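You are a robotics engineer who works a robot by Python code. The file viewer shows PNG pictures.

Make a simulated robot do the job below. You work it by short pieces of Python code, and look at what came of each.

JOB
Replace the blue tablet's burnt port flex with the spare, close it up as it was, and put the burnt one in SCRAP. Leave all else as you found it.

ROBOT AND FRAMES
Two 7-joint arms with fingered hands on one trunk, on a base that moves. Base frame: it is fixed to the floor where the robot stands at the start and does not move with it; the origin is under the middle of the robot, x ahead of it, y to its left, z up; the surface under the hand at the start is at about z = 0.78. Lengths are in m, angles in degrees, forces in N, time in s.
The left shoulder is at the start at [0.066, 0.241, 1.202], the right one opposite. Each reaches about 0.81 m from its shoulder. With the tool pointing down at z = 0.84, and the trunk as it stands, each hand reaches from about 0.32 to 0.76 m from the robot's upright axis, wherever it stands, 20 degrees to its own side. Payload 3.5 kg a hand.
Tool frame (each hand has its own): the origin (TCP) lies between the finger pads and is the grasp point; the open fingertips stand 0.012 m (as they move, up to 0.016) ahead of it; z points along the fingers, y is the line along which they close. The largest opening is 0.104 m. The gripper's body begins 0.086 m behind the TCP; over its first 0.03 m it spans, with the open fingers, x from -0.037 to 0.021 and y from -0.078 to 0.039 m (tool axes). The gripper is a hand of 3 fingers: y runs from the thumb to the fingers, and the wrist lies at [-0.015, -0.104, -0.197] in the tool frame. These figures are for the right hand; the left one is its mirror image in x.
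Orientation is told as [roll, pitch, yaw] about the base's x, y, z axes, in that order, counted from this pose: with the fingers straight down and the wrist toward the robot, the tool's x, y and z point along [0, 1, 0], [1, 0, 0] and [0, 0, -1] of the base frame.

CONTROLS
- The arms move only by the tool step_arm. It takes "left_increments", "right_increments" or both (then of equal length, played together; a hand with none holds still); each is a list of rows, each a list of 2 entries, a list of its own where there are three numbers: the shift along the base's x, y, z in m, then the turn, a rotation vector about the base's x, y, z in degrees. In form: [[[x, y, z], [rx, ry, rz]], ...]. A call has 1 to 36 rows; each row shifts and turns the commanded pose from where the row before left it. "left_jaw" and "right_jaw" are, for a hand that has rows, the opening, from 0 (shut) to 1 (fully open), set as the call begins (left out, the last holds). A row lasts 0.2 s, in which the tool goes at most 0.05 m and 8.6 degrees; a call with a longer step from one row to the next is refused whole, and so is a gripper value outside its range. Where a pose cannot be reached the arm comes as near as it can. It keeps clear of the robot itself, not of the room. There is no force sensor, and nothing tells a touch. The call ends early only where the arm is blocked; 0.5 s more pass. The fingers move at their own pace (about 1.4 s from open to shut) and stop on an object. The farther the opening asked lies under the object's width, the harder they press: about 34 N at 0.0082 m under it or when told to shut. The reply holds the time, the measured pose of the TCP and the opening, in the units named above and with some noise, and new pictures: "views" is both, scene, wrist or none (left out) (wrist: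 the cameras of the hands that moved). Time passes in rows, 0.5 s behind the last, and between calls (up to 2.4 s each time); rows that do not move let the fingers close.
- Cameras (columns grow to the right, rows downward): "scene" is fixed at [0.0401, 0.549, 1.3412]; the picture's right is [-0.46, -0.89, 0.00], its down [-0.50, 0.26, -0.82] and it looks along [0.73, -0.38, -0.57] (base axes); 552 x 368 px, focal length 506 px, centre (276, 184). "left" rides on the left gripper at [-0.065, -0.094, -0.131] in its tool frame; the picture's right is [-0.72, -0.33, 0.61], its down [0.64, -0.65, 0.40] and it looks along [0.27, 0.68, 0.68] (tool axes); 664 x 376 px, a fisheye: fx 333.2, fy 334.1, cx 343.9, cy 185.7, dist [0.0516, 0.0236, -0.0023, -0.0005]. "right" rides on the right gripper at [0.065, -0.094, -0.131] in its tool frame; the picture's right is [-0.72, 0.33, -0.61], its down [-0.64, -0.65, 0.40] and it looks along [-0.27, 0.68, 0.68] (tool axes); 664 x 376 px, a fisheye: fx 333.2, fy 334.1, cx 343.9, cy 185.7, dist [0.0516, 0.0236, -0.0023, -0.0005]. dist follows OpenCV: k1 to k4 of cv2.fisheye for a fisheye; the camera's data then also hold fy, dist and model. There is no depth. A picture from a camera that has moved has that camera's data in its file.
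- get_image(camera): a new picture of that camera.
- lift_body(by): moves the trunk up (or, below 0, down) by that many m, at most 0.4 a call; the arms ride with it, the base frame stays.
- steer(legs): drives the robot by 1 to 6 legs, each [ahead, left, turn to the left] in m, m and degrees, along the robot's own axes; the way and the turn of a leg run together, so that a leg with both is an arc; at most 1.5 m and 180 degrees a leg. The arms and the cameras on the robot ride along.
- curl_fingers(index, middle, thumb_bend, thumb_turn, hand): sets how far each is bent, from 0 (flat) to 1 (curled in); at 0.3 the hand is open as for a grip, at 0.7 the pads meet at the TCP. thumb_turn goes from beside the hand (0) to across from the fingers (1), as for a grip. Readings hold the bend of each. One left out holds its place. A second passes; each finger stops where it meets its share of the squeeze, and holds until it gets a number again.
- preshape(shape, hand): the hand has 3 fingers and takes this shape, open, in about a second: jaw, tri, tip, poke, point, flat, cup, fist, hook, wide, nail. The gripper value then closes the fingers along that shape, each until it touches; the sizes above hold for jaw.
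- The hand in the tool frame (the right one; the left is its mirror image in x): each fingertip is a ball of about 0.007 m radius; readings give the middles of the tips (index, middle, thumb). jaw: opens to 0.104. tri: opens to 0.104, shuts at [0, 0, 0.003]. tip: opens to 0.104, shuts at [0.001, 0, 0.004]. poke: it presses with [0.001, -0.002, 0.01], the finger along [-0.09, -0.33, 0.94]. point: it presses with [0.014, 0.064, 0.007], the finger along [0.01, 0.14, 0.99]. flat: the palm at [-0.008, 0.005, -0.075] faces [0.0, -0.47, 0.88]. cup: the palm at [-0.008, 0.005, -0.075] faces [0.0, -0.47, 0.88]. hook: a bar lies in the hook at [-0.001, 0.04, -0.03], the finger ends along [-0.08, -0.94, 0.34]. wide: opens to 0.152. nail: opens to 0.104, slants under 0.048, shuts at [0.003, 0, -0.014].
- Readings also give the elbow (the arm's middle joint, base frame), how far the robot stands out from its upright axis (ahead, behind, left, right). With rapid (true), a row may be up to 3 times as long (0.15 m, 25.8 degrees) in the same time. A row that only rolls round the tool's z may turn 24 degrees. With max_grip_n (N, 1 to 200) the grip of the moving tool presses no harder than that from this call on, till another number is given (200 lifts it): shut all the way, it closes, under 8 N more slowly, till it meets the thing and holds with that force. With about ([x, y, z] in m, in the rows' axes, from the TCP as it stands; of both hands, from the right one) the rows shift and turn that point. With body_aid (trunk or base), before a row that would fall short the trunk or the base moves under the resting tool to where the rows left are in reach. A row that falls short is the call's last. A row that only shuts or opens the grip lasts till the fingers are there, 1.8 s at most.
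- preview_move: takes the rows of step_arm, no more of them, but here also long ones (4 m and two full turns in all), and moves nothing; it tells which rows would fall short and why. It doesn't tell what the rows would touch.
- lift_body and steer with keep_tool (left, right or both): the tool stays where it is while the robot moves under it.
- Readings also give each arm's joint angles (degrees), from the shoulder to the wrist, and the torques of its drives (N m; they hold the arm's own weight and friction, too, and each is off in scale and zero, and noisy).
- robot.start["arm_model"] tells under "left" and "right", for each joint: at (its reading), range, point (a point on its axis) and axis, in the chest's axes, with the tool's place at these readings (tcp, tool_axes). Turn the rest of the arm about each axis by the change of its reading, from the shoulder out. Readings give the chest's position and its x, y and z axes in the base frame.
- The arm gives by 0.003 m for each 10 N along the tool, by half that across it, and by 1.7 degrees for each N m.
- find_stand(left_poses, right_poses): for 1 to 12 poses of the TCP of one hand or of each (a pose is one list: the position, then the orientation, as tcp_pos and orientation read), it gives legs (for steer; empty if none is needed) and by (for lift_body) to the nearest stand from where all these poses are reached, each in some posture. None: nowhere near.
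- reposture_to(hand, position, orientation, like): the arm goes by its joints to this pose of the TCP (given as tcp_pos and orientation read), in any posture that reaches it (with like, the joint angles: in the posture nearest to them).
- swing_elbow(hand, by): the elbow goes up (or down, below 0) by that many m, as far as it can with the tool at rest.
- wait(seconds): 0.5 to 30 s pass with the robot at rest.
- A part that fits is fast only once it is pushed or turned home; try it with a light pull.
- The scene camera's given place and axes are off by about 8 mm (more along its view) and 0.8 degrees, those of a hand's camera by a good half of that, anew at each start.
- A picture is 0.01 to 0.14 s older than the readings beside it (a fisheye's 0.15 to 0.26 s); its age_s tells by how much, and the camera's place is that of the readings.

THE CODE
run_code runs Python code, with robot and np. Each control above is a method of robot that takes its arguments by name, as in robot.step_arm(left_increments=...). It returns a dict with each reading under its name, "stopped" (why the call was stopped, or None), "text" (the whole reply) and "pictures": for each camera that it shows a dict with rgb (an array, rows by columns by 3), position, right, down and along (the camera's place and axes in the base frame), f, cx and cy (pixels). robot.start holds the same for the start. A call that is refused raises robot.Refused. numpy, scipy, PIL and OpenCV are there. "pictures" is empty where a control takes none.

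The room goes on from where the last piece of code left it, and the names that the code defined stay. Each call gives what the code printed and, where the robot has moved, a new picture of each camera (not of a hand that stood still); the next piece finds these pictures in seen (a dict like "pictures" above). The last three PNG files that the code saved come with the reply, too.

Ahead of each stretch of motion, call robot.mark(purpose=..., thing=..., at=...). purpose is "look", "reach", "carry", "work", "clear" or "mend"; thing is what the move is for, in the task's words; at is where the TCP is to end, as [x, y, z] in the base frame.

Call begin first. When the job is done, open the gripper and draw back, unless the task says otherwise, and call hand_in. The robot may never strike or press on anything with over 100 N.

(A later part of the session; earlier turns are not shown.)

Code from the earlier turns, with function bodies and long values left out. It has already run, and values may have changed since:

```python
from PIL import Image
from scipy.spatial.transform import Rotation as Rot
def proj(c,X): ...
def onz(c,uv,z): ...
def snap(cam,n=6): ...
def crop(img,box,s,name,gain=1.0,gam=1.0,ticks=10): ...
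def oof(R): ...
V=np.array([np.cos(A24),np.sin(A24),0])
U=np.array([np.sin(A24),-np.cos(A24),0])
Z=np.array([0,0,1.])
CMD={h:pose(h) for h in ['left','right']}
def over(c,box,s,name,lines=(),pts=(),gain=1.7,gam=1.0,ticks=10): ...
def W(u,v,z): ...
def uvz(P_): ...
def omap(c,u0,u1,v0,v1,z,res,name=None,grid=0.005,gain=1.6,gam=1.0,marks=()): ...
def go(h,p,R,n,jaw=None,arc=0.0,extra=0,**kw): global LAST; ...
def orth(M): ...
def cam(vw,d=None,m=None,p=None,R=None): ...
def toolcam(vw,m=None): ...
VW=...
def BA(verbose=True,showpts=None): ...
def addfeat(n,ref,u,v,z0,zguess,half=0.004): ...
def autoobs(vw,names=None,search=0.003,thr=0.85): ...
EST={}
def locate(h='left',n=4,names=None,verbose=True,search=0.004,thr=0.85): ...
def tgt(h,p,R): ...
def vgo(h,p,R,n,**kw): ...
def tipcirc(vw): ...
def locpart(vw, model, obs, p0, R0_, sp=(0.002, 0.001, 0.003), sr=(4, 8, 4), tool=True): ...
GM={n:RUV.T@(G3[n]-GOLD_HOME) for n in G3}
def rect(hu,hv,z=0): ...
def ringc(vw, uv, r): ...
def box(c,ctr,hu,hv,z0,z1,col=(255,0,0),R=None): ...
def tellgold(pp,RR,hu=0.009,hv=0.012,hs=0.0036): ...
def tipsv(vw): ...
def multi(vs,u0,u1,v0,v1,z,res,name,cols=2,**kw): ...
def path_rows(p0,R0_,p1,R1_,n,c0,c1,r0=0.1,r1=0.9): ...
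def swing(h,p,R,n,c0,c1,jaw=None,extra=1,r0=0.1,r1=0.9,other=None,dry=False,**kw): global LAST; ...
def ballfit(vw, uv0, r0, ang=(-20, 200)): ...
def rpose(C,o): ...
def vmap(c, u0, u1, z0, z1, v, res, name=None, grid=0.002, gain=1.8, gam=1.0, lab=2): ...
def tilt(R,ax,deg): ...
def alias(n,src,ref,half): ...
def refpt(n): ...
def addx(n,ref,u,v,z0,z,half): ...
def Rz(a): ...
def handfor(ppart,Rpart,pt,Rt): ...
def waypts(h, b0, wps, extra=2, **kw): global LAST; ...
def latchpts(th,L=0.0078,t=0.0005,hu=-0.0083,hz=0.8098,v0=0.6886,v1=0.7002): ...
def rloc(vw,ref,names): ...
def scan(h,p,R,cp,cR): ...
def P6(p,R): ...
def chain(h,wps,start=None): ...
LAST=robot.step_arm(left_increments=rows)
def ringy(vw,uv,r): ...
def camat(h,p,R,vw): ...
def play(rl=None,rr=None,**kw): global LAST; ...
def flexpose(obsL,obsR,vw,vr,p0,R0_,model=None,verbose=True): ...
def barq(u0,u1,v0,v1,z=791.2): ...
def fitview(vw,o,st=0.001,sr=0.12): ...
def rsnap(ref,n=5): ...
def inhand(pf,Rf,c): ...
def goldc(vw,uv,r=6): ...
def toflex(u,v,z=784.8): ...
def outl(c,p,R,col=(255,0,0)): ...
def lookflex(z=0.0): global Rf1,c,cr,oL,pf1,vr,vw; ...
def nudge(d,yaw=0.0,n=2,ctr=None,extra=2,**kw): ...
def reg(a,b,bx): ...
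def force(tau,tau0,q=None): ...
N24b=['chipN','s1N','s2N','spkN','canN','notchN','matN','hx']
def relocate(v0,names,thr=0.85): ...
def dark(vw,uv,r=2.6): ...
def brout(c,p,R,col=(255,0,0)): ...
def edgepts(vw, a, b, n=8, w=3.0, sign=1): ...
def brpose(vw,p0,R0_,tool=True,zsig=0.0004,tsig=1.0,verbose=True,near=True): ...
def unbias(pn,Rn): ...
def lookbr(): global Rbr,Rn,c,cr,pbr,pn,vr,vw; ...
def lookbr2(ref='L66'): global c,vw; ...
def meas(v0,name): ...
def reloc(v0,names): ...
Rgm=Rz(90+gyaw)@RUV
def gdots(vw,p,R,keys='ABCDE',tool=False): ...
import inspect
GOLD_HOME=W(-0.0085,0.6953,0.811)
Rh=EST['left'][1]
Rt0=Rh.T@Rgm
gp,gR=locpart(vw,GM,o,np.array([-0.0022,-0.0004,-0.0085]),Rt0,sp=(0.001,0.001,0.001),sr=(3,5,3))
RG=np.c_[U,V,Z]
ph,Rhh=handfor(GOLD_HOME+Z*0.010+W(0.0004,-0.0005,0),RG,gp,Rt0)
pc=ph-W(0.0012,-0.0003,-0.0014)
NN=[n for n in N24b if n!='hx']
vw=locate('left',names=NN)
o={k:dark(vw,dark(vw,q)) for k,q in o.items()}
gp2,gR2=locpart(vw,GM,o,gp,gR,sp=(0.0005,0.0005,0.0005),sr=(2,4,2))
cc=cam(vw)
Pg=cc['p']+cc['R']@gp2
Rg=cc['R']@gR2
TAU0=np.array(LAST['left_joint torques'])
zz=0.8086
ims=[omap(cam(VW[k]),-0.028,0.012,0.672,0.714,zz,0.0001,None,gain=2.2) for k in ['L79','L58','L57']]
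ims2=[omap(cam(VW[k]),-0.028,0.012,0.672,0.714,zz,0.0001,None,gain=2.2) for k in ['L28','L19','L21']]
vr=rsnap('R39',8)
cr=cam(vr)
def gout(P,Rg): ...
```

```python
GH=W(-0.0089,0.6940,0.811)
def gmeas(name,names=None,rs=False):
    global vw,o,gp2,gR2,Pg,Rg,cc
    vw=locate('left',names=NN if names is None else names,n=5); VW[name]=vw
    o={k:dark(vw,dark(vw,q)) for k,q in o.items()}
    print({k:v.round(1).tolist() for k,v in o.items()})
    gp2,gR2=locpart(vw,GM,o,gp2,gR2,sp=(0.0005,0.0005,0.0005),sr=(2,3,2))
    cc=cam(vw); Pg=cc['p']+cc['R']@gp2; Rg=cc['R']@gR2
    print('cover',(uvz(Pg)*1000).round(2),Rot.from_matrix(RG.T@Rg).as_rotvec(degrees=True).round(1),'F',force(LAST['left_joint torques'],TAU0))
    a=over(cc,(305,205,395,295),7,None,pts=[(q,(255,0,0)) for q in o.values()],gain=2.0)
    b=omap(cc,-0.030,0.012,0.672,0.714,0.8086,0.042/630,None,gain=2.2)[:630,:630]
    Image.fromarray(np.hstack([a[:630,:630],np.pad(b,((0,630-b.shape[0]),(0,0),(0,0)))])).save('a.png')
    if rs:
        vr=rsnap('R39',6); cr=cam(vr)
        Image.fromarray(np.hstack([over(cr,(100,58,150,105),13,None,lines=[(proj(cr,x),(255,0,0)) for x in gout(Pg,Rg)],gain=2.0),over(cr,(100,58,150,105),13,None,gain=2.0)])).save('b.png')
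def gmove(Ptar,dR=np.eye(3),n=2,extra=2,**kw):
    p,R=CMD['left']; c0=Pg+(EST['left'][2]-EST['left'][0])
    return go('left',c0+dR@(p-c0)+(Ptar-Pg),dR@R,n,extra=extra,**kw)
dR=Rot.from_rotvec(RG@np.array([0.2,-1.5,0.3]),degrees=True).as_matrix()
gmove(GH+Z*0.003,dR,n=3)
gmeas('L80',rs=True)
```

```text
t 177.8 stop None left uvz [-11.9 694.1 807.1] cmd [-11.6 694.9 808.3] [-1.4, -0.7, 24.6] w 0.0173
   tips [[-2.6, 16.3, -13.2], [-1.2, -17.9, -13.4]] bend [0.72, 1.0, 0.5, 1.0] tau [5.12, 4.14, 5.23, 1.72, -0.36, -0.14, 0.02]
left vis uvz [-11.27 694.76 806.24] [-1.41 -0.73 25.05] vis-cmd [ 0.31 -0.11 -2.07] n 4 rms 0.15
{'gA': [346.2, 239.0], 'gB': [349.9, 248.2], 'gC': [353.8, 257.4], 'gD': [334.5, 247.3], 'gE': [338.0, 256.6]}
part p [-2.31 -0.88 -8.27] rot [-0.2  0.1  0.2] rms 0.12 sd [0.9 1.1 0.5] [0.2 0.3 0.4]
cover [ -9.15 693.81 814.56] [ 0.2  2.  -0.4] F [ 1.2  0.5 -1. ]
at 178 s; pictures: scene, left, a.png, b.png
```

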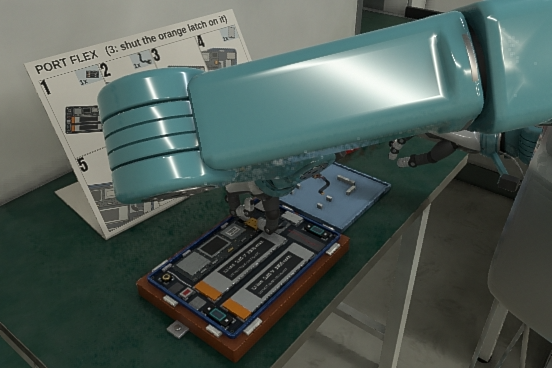

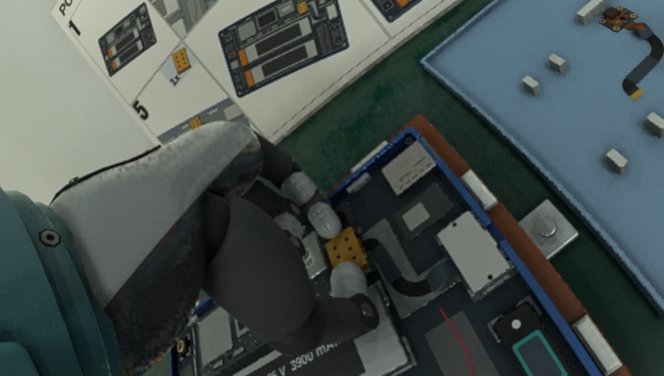

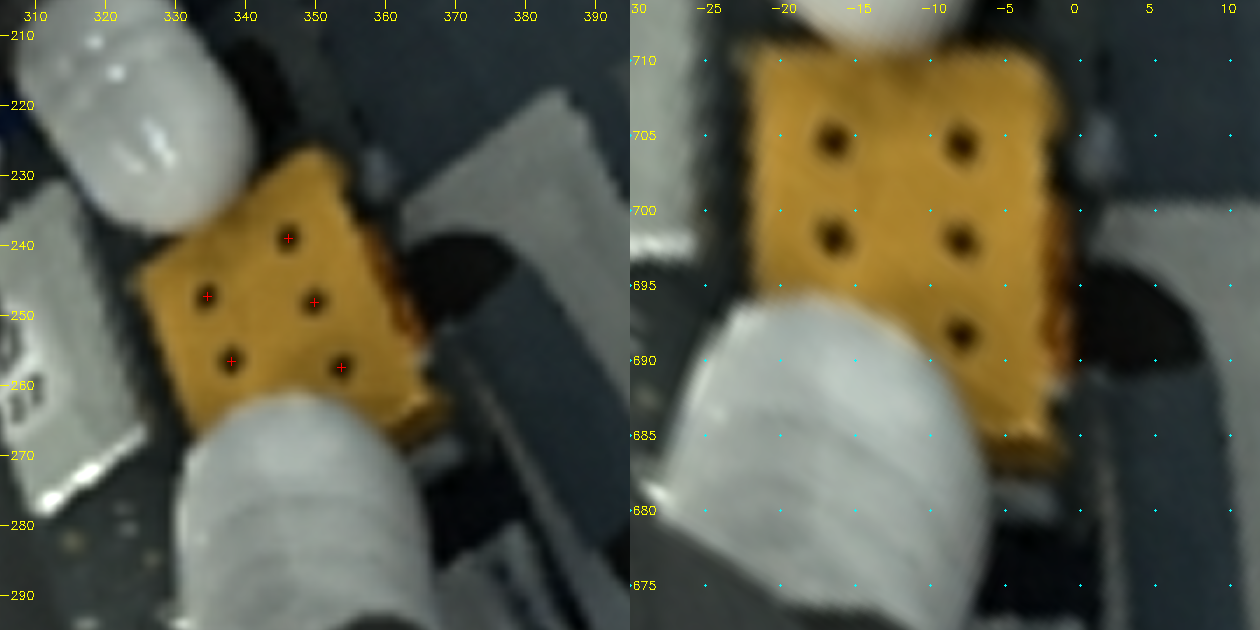

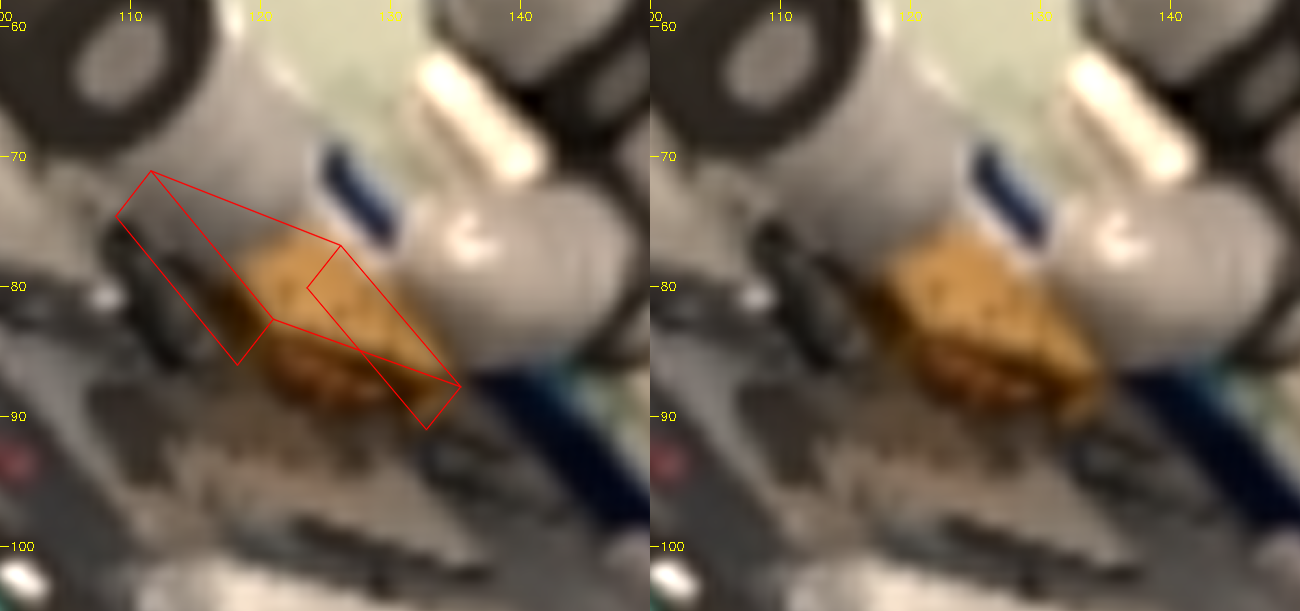

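```python
GH=W(-0.0090,0.6943,0.811)
TAU0=np.array(LAST['left_joint torques'])
b0=uvz(Pg)*1000
waypts('left',b0,[(-9.0,694.3,813.5),(-9.0,694.3,812.0),(-9.0,694.3,810.4)])
gmeas('L81',rs=True)
```

```text
t 178.9 stop None left uvz [-10.8 694.9 803.7] cmd [-11.4 695.4 804.2] [-1.4, -0.6, 24.7] w 0.0174
   tips [[-2.6, 16.3, -13.2], [-1.2, -17.9, -13.4]] bend [0.72, 1.0, 0.5, 1.0] tau [5.23, 3.23, 5.17, 1.33, -0.41, 0.22, 0.05]
left vis uvz [-10.94 694.98 803.42] [-1.35 -0.63 25.06] vis-cmd [ 0.49 -0.38 -0.73] n 4 rms 0.17
{'gA': [345.8, 239.0], 'gB': [349.2, 248.1], 'gC': [353.4, 257.3], 'gD': [334.3, 247.6], 'gE': [337.6, 256.7]}
part p [-2.18 -0.88 -8.45] rot [ 0.6 -1.  -0.4] rms 0.15 sd [0.9 1.1 0.5] [0.2 0.3 0.4]
cover [ -8.94 694.04 811.91] [-0.5  1.1  0. ] F [-1.8 -1.9  3.2]
at 179 s; pictures: scene, left, a.png, b.png
```

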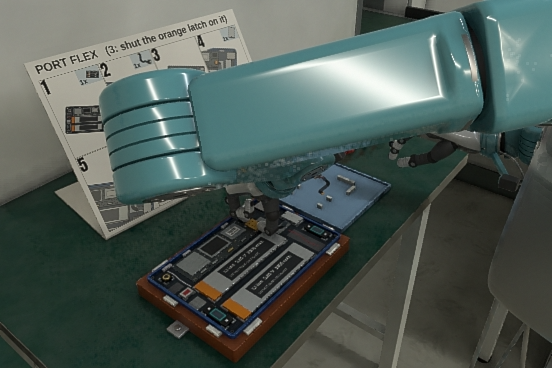

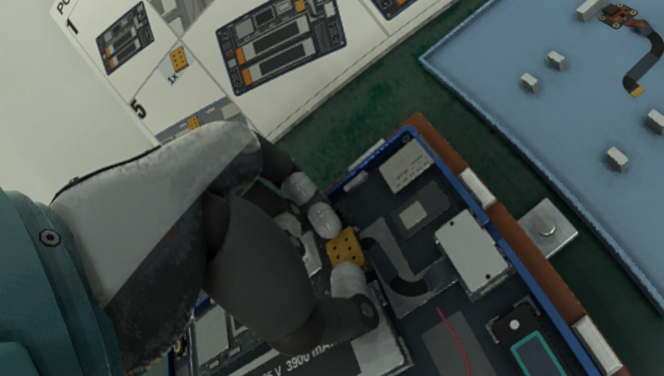

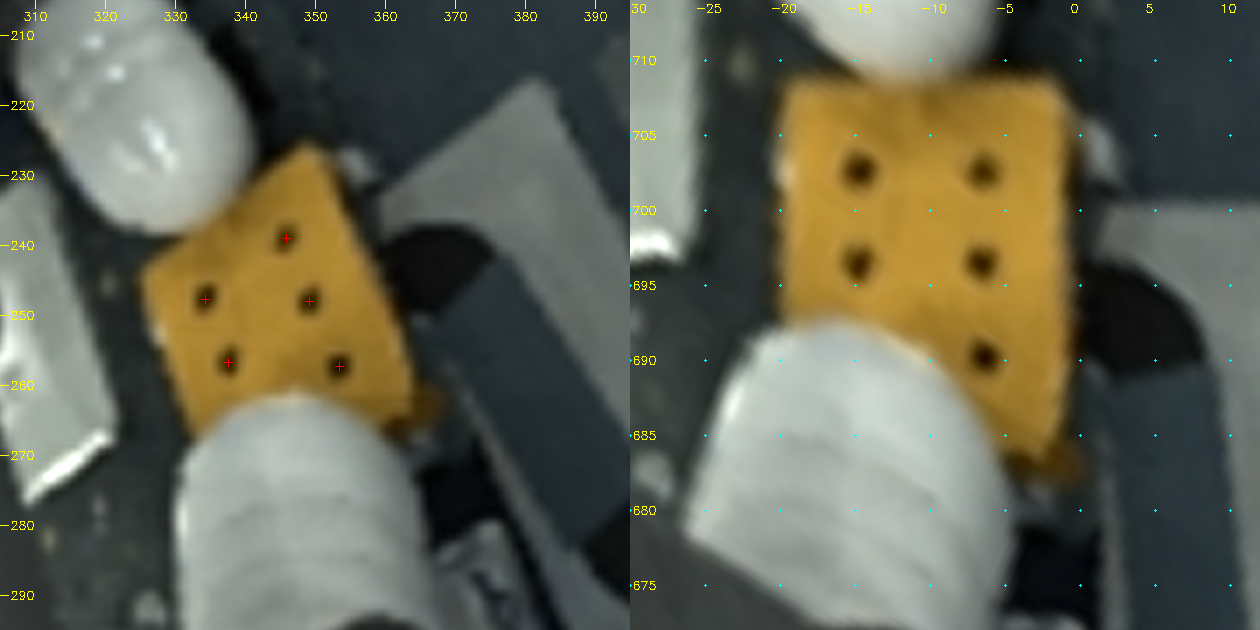

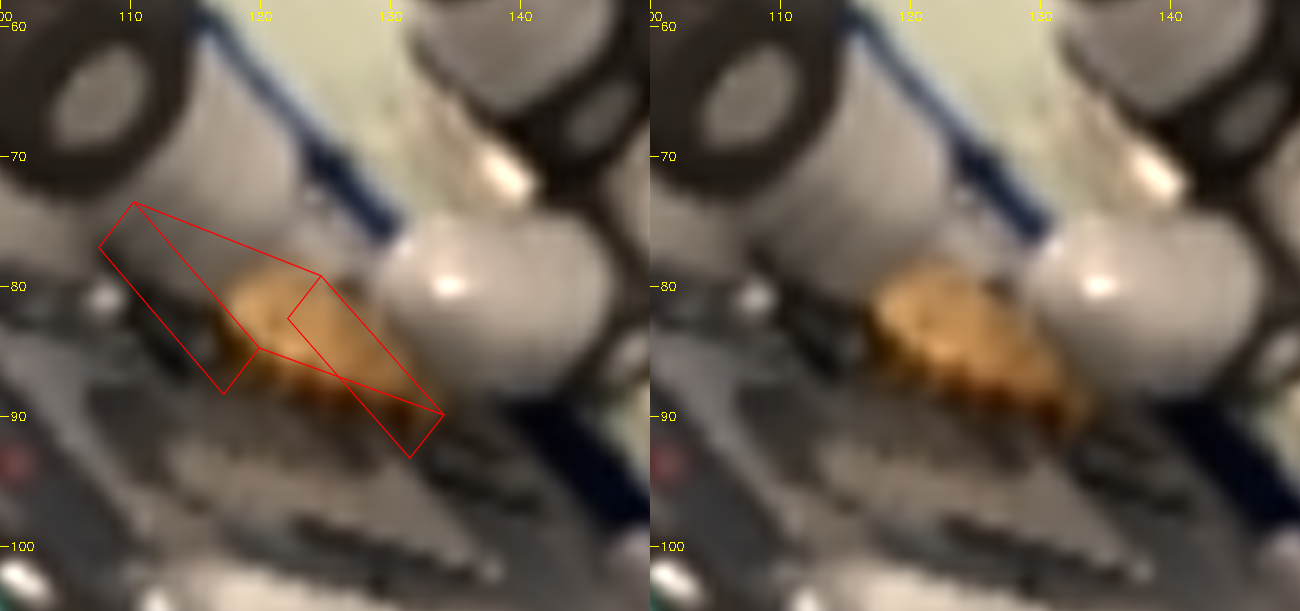

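```python
robot.mark(purpose='work',thing='gold connector cover',at=(CMD['left'][0]-Z*0.005).tolist())
b0=uvz(Pg)*1000
waypts('left',b0,[b0+[0,0.2,-2.0],b0+[0,0.3,-4.0],b0+[0,0.3,-5.0]])
gmeas('L82',rs=True)
```

```text
t 180.0 stop None left uvz [-10.6 695.1 802.9] cmd [-11.4 695.7 799.2] [-1.9, -0.5, 24.8] w 0.0183
   tips [[-2.6, 16.3, -13.2], [-2.2, -17.6, -15.4]] bend [0.72, 1.0, 0.5, 1.0] tau [2.97, 1.94, 3.05, 0.3, 0.03, 0.66, -0.02]
left vis uvz [-10.92 694.84 802.62] [-1.87 -0.62 25.16] vis-cmd [ 0.51 -0.82  3.47] n 4 rms 0.16
{'gA': [344.8, 238.7], 'gB': [348.8, 247.8], 'gC': [352.4, 257.2], 'gD': [333.6, 247.1], 'gE': [337.1, 256.2]}
part p [-2.01 -0.61 -8.7 ] rot [-0.7 -0.9  0.7] rms 0.13 sd [0.9 1.1 0.5] [0.2 0.3 0.4]
cover [ -9.18 694.17 811.38] [ 0.2 -0.2 -0.6] F [-3.6 -4.2 13.2]
at 180 s; pictures: scene, a.png, b.png
```

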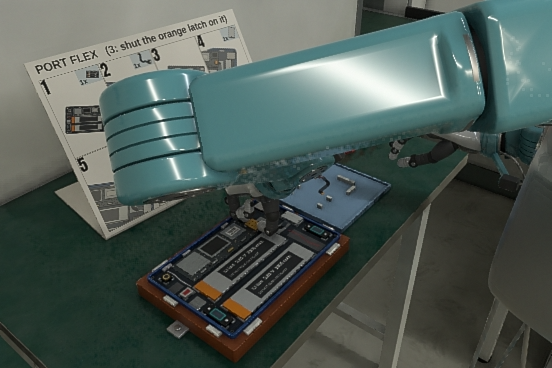

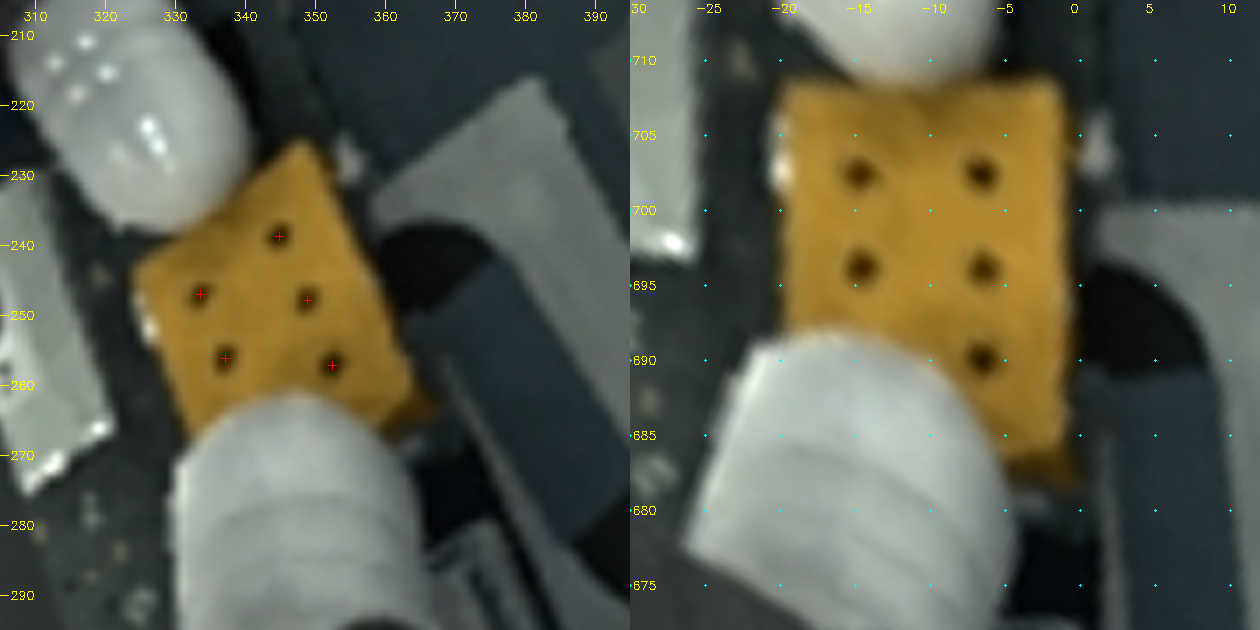

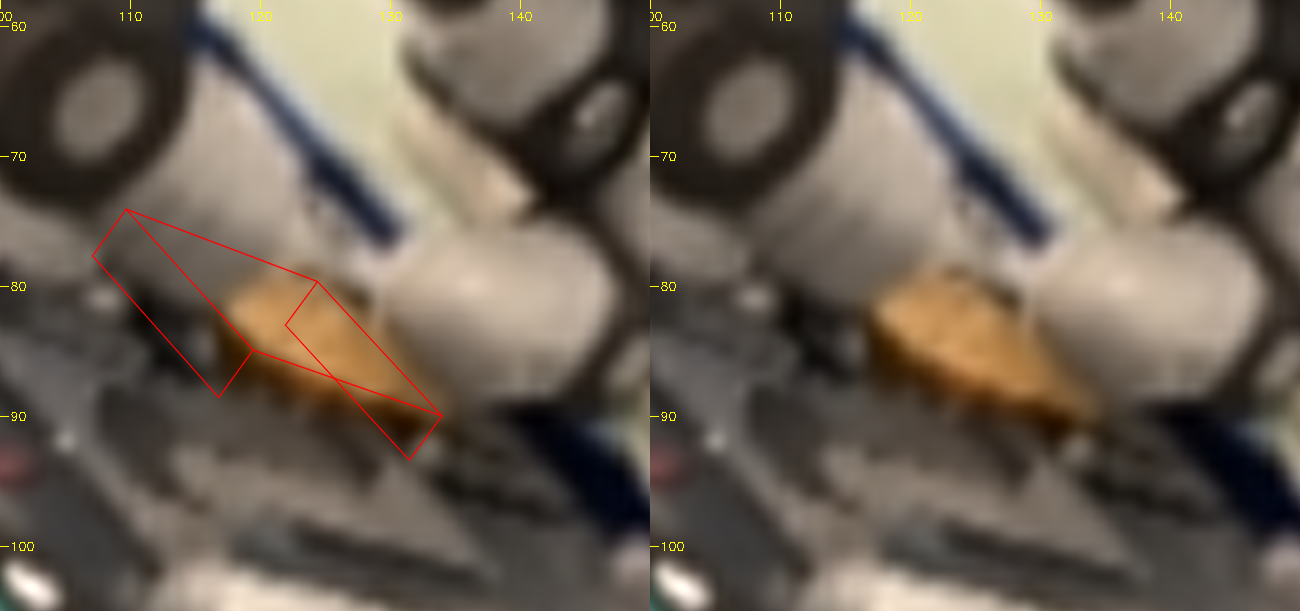

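```python
b0=np.array([0,0,799.2])
waypts('left',b0,[(0,-0.2,802.5),(0,-0.3,805.0),(0,-0.3,806.6)])
gmeas('L83',rs=True)
```

```text
t 181.3 stop None left uvz [-11.2 694.9 804.7] cmd [-11.4 695.4 806.6] [-1.8, -0.4, 24.6] w 0.0169
   tips [[-2.6, 16.3, -13.2], [-1.9, -17.6, -14.8]] bend [0.72, 1.0, 0.5, 1.0] tau [5.72, 3.99, 6.17, 1.7, -0.45, -0.33, -0.01]
left vis uvz [-10.92 695.09 803.34] [-1.82 -0.46 25.06] vis-cmd [ 0.51 -0.27 -3.21] n 4 rms 0.21
{'gA': [346.1, 239.5], 'gB': [349.7, 248.3], 'gC': [353.5, 257.9], 'gD': [334.6, 247.7], 'gE': [338.1, 257.0]}
part p [-2.21 -1.09 -8.33] rot [0.4 0.2 0. ] rms 0.08 sd [0.9 1.1 0.5] [0.2 0.3 0.4]
cover [ -8.95 693.97 811.72] [-0.3 -0.  -0.7] F [ 0.6  0.3 -2.6]
at 181 s; pictures: scene, a.png, b.png
```

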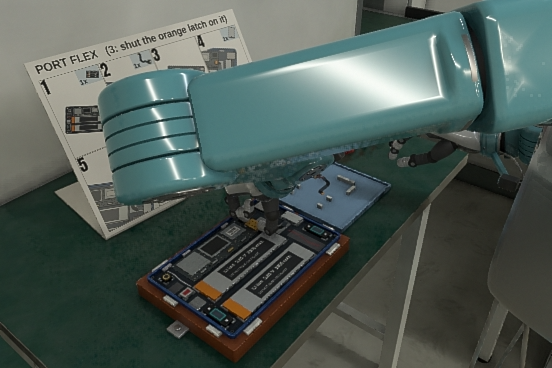

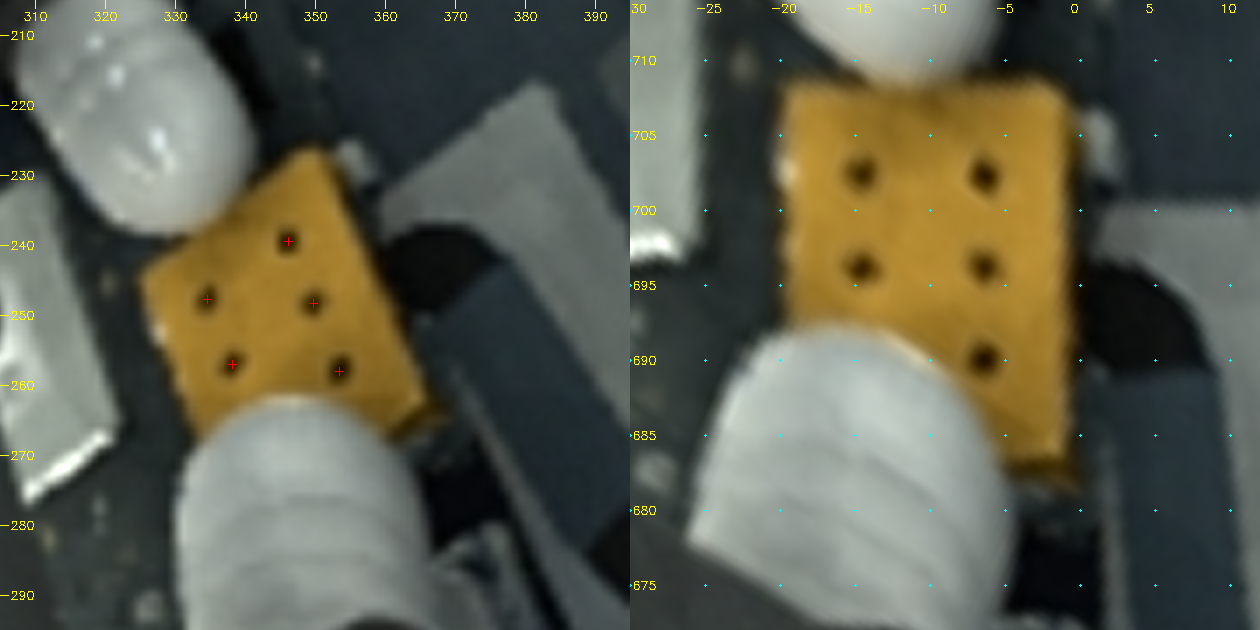

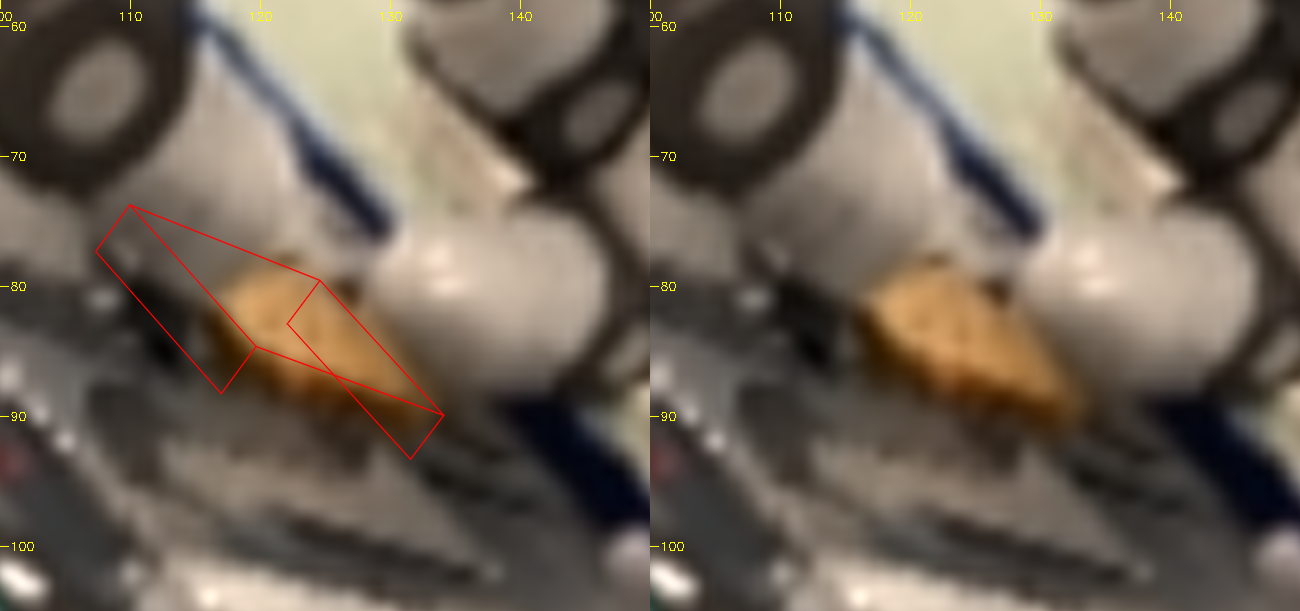

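```python
def mapdots(vw,z=0.811):
    c_=cam(vw); return np.array([uvz(onz(c_,o[k],z))*1000 for k in o]).mean(0).round(2)
print(mapdots(vw))
waypts('left',(0,0,806.6),[(0,0,807.9)])
gmeas('L84',rs=True); print(mapdots(vw))
```

```text
[ -8.5  695.67 811.  ]
t 182.0 stop None left uvz [-11.9 695.2 806.6] cmd [-11.4 695.4 807.9] [-1.8, -0.4, 24.6] w 0.0168
   tips [[-2.6, 16.3, -13.2], [-1.9, -17.6, -14.8]] bend [0.72, 1.0, 0.5, 1.0] tau [5.47, 4.22, 6.13, 1.6, -0.63, -0.11, 0.06]
left vis uvz [-11.   695.31 803.23] [-1.84 -0.43 25.05] vis-cmd [ 0.43 -0.05 -4.63] n 4 rms 0.13
{'gA': [346.1, 239.6], 'gB': [350.0, 248.7], 'gC': [353.9, 258.1], 'gD': [334.7, 248.2], 'gE': [338.4, 257.1]}
part p [-2.23 -1.23 -8.21] rot [-0.5  0.3 -0.6] rms 0.13 sd [0.9 1.1 0.5] [0.2 0.3 0.4]
cover [ -9.01 694.05 811.5 ] [ 0.2  0.3 -0.1] F [-0.4 -1.  -1.1]
[ -8.46 695.61 811.  ]
at 182 s; pictures: scene, a.png, b.png
```

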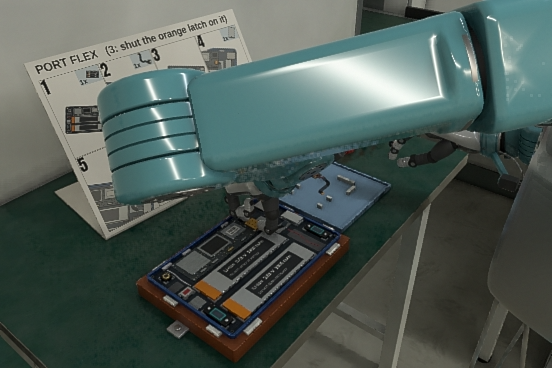

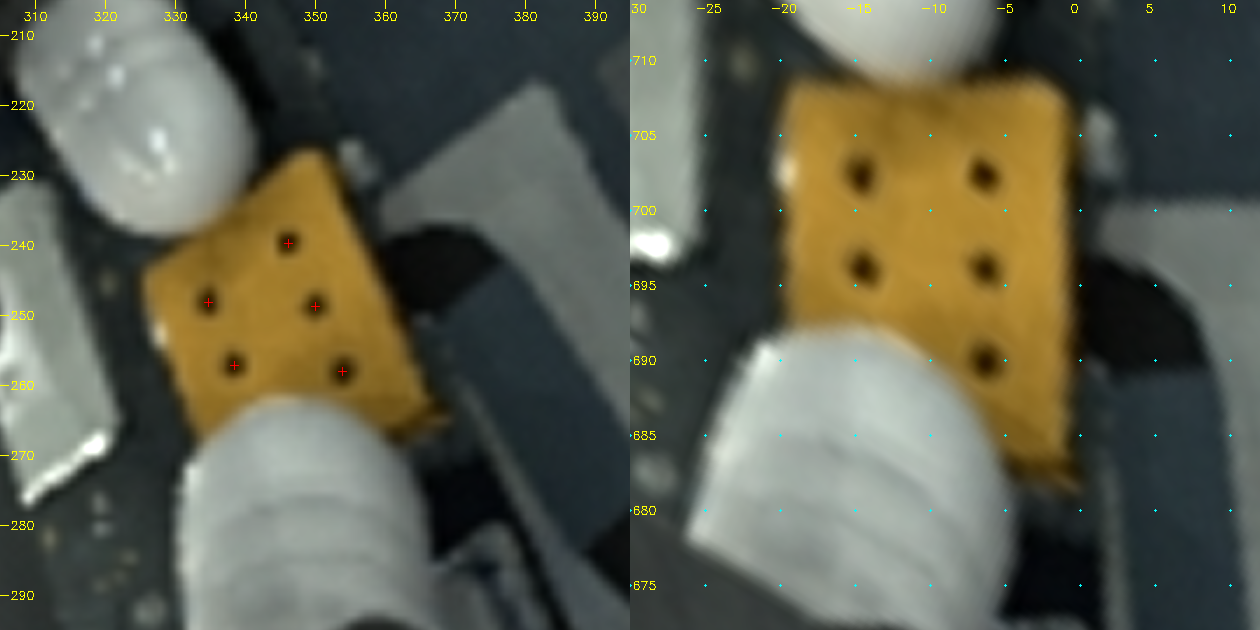

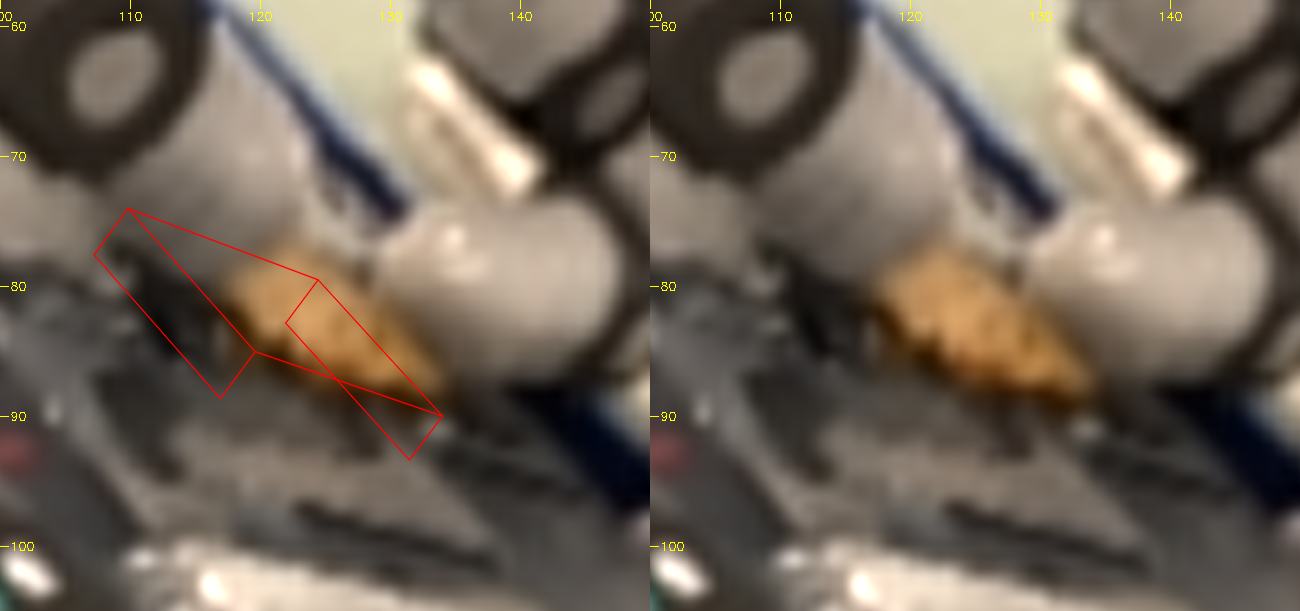

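```python
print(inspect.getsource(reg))
vr=rsnap('R39',8); VW['R84']=vr
A=VW['R79']['rgb']; B=vr['rgb']
for nm,bx in dict(tab1=(95,92,150,125),tab2=(120,110,175,150),tab3=(40,80,100,130),mat=(190,170,300,300),far=(300,20,400,120)).items():
    try: print(nm,reg(A,B,bx))
    except Exception as e: print(nm,e)
Image.fromarray(np.hstack([crop(A,(20,40,220,200),4,None,gain=1.7),crop(B,(20,40,220,200),4,None,gain=1.7)])).save('a.png')
print(LAST['left_tcp_pos'], [ (uvz(np.array(r['left_tcp_pos']))*1000).round(1).tolist() for r in snap('left',4)['reads']])
```

```text
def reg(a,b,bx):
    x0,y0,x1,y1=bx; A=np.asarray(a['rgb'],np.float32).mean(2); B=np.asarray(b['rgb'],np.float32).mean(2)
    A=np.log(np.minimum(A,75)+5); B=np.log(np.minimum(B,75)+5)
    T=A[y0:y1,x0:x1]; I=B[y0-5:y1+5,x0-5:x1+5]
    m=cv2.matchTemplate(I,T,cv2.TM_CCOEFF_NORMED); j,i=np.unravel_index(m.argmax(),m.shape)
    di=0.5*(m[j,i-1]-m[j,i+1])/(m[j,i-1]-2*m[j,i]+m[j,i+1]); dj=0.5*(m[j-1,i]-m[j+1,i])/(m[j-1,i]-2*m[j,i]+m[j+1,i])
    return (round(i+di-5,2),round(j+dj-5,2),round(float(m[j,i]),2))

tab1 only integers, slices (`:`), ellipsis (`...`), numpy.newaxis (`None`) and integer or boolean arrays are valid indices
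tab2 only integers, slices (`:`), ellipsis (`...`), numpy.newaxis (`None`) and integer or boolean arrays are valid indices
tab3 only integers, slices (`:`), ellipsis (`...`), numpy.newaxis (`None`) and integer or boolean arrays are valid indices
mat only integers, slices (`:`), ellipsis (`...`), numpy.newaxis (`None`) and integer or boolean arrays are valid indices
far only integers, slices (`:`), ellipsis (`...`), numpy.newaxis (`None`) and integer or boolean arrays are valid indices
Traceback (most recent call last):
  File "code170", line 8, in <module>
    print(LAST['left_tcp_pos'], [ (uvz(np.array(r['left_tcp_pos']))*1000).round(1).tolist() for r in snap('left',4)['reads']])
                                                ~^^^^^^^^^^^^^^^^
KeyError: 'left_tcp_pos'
at 182 s; pictures: a.png
```

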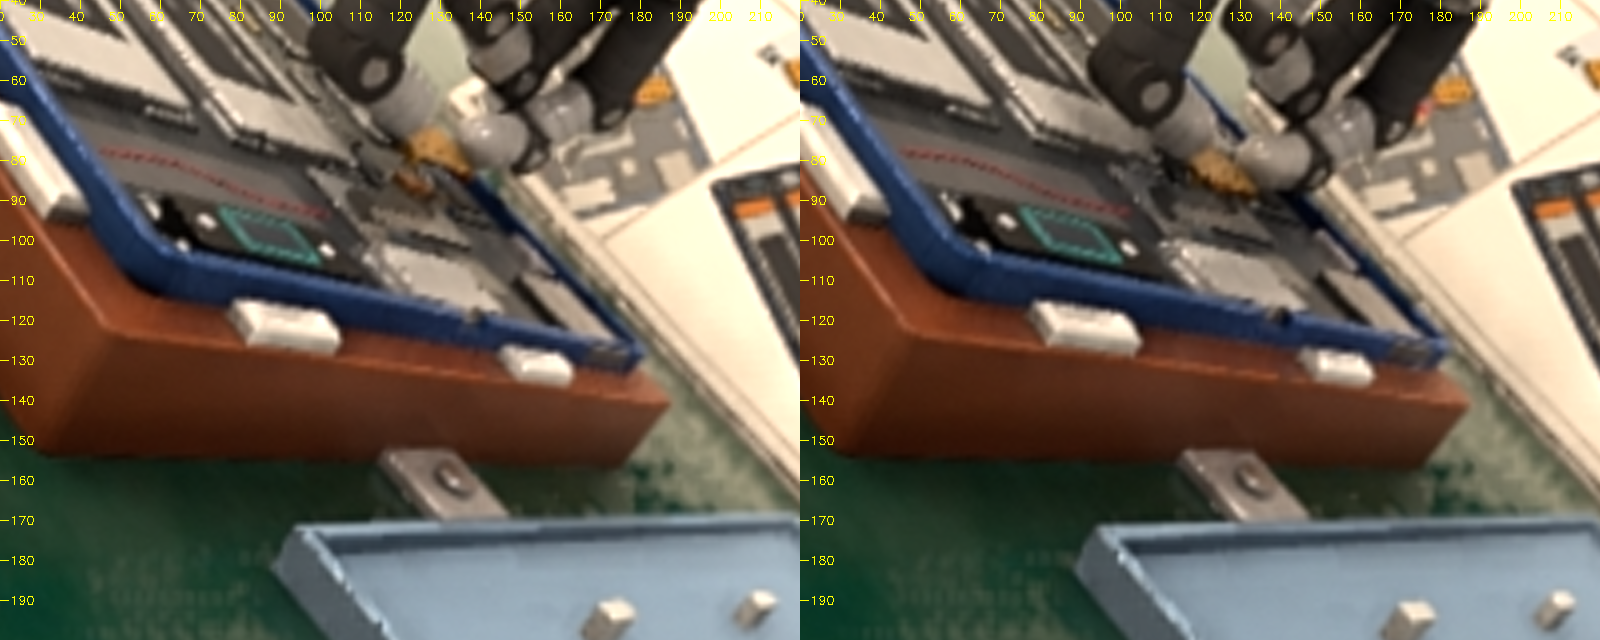

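```python
A=VW['R79']; B=VW['R84']
for nm,bx in dict(spk=(108,98,150,120),cornerFar=(150,105,185,135),cornerNear=(50,88,105,115),holder=(75,114,110,132),mat=(160,165,230,200)).items():
    print(nm,reg(A,B,bx))
```

```text
spk (np.float64(0.13), np.float64(-0.78), 0.92)
cornerFar (np.float64(0.93), np.float64(-0.83), 0.89)
cornerNear (np.float64(0.08), np.float64(-0.0), 0.97)
holder (np.float64(-0.26), np.float64(0.31), 0.97)
mat (np.float64(-0.01), np.float64(0.2), 0.97)
at 182 s; pictures: none, as the robot has not moved
```

```python
import linecache
ks=sorted([k for k in linecache.cache if k.startswith('code')],key=lambda s:int(s[4:]) if s[4:].isdigit() else 0)
print(len(ks),ks[:3],ks[-3:])
import re
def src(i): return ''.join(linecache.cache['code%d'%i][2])
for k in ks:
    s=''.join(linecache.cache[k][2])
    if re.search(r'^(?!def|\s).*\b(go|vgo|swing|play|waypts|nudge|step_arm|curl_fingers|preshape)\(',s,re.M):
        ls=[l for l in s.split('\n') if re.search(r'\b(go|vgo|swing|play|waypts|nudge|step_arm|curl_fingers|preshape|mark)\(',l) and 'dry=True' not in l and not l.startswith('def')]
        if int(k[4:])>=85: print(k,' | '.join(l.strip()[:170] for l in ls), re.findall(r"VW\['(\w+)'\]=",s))
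```

```text
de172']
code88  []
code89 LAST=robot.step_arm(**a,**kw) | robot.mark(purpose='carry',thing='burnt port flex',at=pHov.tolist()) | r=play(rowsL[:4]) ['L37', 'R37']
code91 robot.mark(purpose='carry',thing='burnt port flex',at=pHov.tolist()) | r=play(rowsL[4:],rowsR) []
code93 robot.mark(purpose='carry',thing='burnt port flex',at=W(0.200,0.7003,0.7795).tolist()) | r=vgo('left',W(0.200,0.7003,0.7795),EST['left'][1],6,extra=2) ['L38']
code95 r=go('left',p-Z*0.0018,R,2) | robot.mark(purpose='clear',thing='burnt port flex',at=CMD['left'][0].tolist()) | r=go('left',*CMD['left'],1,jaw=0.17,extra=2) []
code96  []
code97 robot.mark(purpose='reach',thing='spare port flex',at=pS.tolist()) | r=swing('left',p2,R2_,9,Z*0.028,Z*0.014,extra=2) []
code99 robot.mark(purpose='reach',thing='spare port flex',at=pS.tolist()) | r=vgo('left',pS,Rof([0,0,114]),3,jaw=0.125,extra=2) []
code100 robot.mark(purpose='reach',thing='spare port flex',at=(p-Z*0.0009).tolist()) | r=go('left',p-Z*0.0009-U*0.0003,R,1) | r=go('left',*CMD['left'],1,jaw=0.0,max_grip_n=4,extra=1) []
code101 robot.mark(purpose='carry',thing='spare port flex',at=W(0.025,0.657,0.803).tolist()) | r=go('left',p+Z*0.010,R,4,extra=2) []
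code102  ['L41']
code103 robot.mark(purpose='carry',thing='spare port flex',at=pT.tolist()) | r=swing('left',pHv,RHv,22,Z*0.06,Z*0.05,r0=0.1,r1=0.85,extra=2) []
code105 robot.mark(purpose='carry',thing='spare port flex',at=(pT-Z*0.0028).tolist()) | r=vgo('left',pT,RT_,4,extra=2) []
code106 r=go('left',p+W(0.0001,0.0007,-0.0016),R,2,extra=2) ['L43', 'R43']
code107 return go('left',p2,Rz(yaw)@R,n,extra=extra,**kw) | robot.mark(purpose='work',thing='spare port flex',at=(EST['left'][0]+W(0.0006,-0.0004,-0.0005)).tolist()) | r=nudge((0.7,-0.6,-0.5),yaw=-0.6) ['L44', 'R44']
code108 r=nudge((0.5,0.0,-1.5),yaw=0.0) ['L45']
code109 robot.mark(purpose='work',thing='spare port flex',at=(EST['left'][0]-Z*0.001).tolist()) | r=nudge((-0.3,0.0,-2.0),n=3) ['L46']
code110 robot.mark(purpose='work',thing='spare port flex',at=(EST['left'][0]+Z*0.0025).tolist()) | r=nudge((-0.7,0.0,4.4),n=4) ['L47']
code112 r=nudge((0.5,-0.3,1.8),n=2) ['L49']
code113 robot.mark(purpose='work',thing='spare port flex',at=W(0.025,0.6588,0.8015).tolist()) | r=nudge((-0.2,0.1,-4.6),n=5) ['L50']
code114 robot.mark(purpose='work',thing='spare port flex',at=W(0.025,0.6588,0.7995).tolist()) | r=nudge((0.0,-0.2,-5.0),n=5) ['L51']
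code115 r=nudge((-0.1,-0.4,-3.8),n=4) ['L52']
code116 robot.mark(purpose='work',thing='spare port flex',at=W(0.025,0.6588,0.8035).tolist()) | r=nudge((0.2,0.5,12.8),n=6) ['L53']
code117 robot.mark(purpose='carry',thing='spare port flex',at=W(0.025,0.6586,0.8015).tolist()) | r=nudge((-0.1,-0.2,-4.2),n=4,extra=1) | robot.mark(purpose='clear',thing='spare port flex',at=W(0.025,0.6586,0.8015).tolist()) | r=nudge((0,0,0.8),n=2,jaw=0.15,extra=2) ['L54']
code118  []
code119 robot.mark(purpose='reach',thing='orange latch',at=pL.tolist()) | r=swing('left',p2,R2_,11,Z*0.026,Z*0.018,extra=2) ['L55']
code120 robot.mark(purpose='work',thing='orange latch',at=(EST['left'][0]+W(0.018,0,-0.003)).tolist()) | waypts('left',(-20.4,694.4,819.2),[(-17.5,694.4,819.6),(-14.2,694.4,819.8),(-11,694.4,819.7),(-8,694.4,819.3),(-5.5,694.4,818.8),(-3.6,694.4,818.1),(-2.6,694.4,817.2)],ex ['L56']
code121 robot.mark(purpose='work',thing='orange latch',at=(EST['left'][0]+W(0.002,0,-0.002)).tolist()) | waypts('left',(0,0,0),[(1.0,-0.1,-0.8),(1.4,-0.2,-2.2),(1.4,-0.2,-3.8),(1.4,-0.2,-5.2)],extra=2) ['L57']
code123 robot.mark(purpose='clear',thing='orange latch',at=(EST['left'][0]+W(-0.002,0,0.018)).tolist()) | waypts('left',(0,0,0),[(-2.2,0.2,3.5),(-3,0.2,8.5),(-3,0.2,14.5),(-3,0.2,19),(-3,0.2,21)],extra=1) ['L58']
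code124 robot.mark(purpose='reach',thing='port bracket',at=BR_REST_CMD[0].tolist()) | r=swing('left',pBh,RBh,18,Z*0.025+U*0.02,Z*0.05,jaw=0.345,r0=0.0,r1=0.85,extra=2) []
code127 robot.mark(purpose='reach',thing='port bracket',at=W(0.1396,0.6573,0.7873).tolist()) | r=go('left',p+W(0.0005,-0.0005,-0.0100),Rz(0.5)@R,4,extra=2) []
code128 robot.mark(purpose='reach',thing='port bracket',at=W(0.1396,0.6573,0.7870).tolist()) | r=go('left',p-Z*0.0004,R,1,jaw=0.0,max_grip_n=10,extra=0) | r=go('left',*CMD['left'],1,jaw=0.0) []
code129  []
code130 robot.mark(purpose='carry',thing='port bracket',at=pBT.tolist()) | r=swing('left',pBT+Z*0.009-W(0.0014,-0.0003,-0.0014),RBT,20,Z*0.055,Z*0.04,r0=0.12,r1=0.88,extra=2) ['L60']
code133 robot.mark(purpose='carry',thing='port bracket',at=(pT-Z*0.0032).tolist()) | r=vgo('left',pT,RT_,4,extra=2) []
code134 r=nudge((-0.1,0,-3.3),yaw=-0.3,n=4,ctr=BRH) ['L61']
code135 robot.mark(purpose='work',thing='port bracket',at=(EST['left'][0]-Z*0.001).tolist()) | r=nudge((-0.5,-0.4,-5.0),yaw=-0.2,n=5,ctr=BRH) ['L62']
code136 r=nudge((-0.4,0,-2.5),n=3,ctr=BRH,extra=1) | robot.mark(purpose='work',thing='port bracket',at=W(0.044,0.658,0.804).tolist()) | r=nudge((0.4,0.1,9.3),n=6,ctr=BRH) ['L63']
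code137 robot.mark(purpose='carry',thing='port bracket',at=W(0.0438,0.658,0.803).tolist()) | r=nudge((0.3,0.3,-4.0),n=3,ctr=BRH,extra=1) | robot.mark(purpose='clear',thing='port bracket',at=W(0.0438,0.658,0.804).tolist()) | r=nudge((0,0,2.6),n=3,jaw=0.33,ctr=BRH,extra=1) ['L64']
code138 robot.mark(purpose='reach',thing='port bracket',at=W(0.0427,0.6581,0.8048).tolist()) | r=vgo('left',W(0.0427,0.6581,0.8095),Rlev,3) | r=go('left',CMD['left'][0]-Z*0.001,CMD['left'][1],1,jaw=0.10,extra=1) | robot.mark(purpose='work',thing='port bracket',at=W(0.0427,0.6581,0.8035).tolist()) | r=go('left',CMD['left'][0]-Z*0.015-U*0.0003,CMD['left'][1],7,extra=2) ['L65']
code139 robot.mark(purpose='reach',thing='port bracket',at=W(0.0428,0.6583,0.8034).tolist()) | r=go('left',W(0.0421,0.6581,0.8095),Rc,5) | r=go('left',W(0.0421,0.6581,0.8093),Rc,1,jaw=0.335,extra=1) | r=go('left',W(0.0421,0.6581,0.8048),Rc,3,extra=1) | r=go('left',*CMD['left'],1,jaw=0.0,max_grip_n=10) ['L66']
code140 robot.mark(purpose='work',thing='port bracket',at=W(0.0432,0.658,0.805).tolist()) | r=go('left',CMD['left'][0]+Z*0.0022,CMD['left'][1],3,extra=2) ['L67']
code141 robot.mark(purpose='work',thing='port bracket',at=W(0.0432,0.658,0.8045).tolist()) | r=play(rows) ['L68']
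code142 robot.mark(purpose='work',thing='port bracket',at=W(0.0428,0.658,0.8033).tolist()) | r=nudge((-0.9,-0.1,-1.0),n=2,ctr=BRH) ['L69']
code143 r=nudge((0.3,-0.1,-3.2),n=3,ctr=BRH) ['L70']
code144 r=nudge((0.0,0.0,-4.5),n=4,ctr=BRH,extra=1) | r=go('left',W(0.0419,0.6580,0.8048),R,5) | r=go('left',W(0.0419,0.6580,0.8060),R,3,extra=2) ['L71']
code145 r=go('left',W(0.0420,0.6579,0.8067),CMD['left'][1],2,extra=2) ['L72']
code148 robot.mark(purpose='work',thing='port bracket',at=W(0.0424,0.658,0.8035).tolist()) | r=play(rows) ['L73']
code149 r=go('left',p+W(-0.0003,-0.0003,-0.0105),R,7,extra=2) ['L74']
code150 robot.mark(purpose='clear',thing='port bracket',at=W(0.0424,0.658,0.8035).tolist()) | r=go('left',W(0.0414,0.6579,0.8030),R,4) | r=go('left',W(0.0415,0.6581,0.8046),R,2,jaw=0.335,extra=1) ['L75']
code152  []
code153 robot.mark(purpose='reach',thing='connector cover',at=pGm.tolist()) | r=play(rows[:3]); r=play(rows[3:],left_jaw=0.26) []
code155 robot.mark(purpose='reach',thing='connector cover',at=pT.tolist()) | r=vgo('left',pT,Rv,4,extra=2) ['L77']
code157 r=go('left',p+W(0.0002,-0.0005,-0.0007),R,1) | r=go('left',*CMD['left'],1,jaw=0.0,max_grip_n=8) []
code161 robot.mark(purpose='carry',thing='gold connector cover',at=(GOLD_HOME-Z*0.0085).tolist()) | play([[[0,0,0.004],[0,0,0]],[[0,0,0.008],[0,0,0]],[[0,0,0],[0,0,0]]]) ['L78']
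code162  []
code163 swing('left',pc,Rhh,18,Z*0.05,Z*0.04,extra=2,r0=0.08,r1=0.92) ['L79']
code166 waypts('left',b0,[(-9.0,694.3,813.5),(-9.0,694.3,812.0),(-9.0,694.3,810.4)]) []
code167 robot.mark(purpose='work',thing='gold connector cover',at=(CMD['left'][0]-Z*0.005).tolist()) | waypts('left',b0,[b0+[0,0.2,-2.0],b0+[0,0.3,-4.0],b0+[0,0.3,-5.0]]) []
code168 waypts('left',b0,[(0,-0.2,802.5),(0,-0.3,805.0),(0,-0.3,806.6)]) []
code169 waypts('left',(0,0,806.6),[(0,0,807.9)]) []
at 182 s; pictures: none, as the robot has not moved
```

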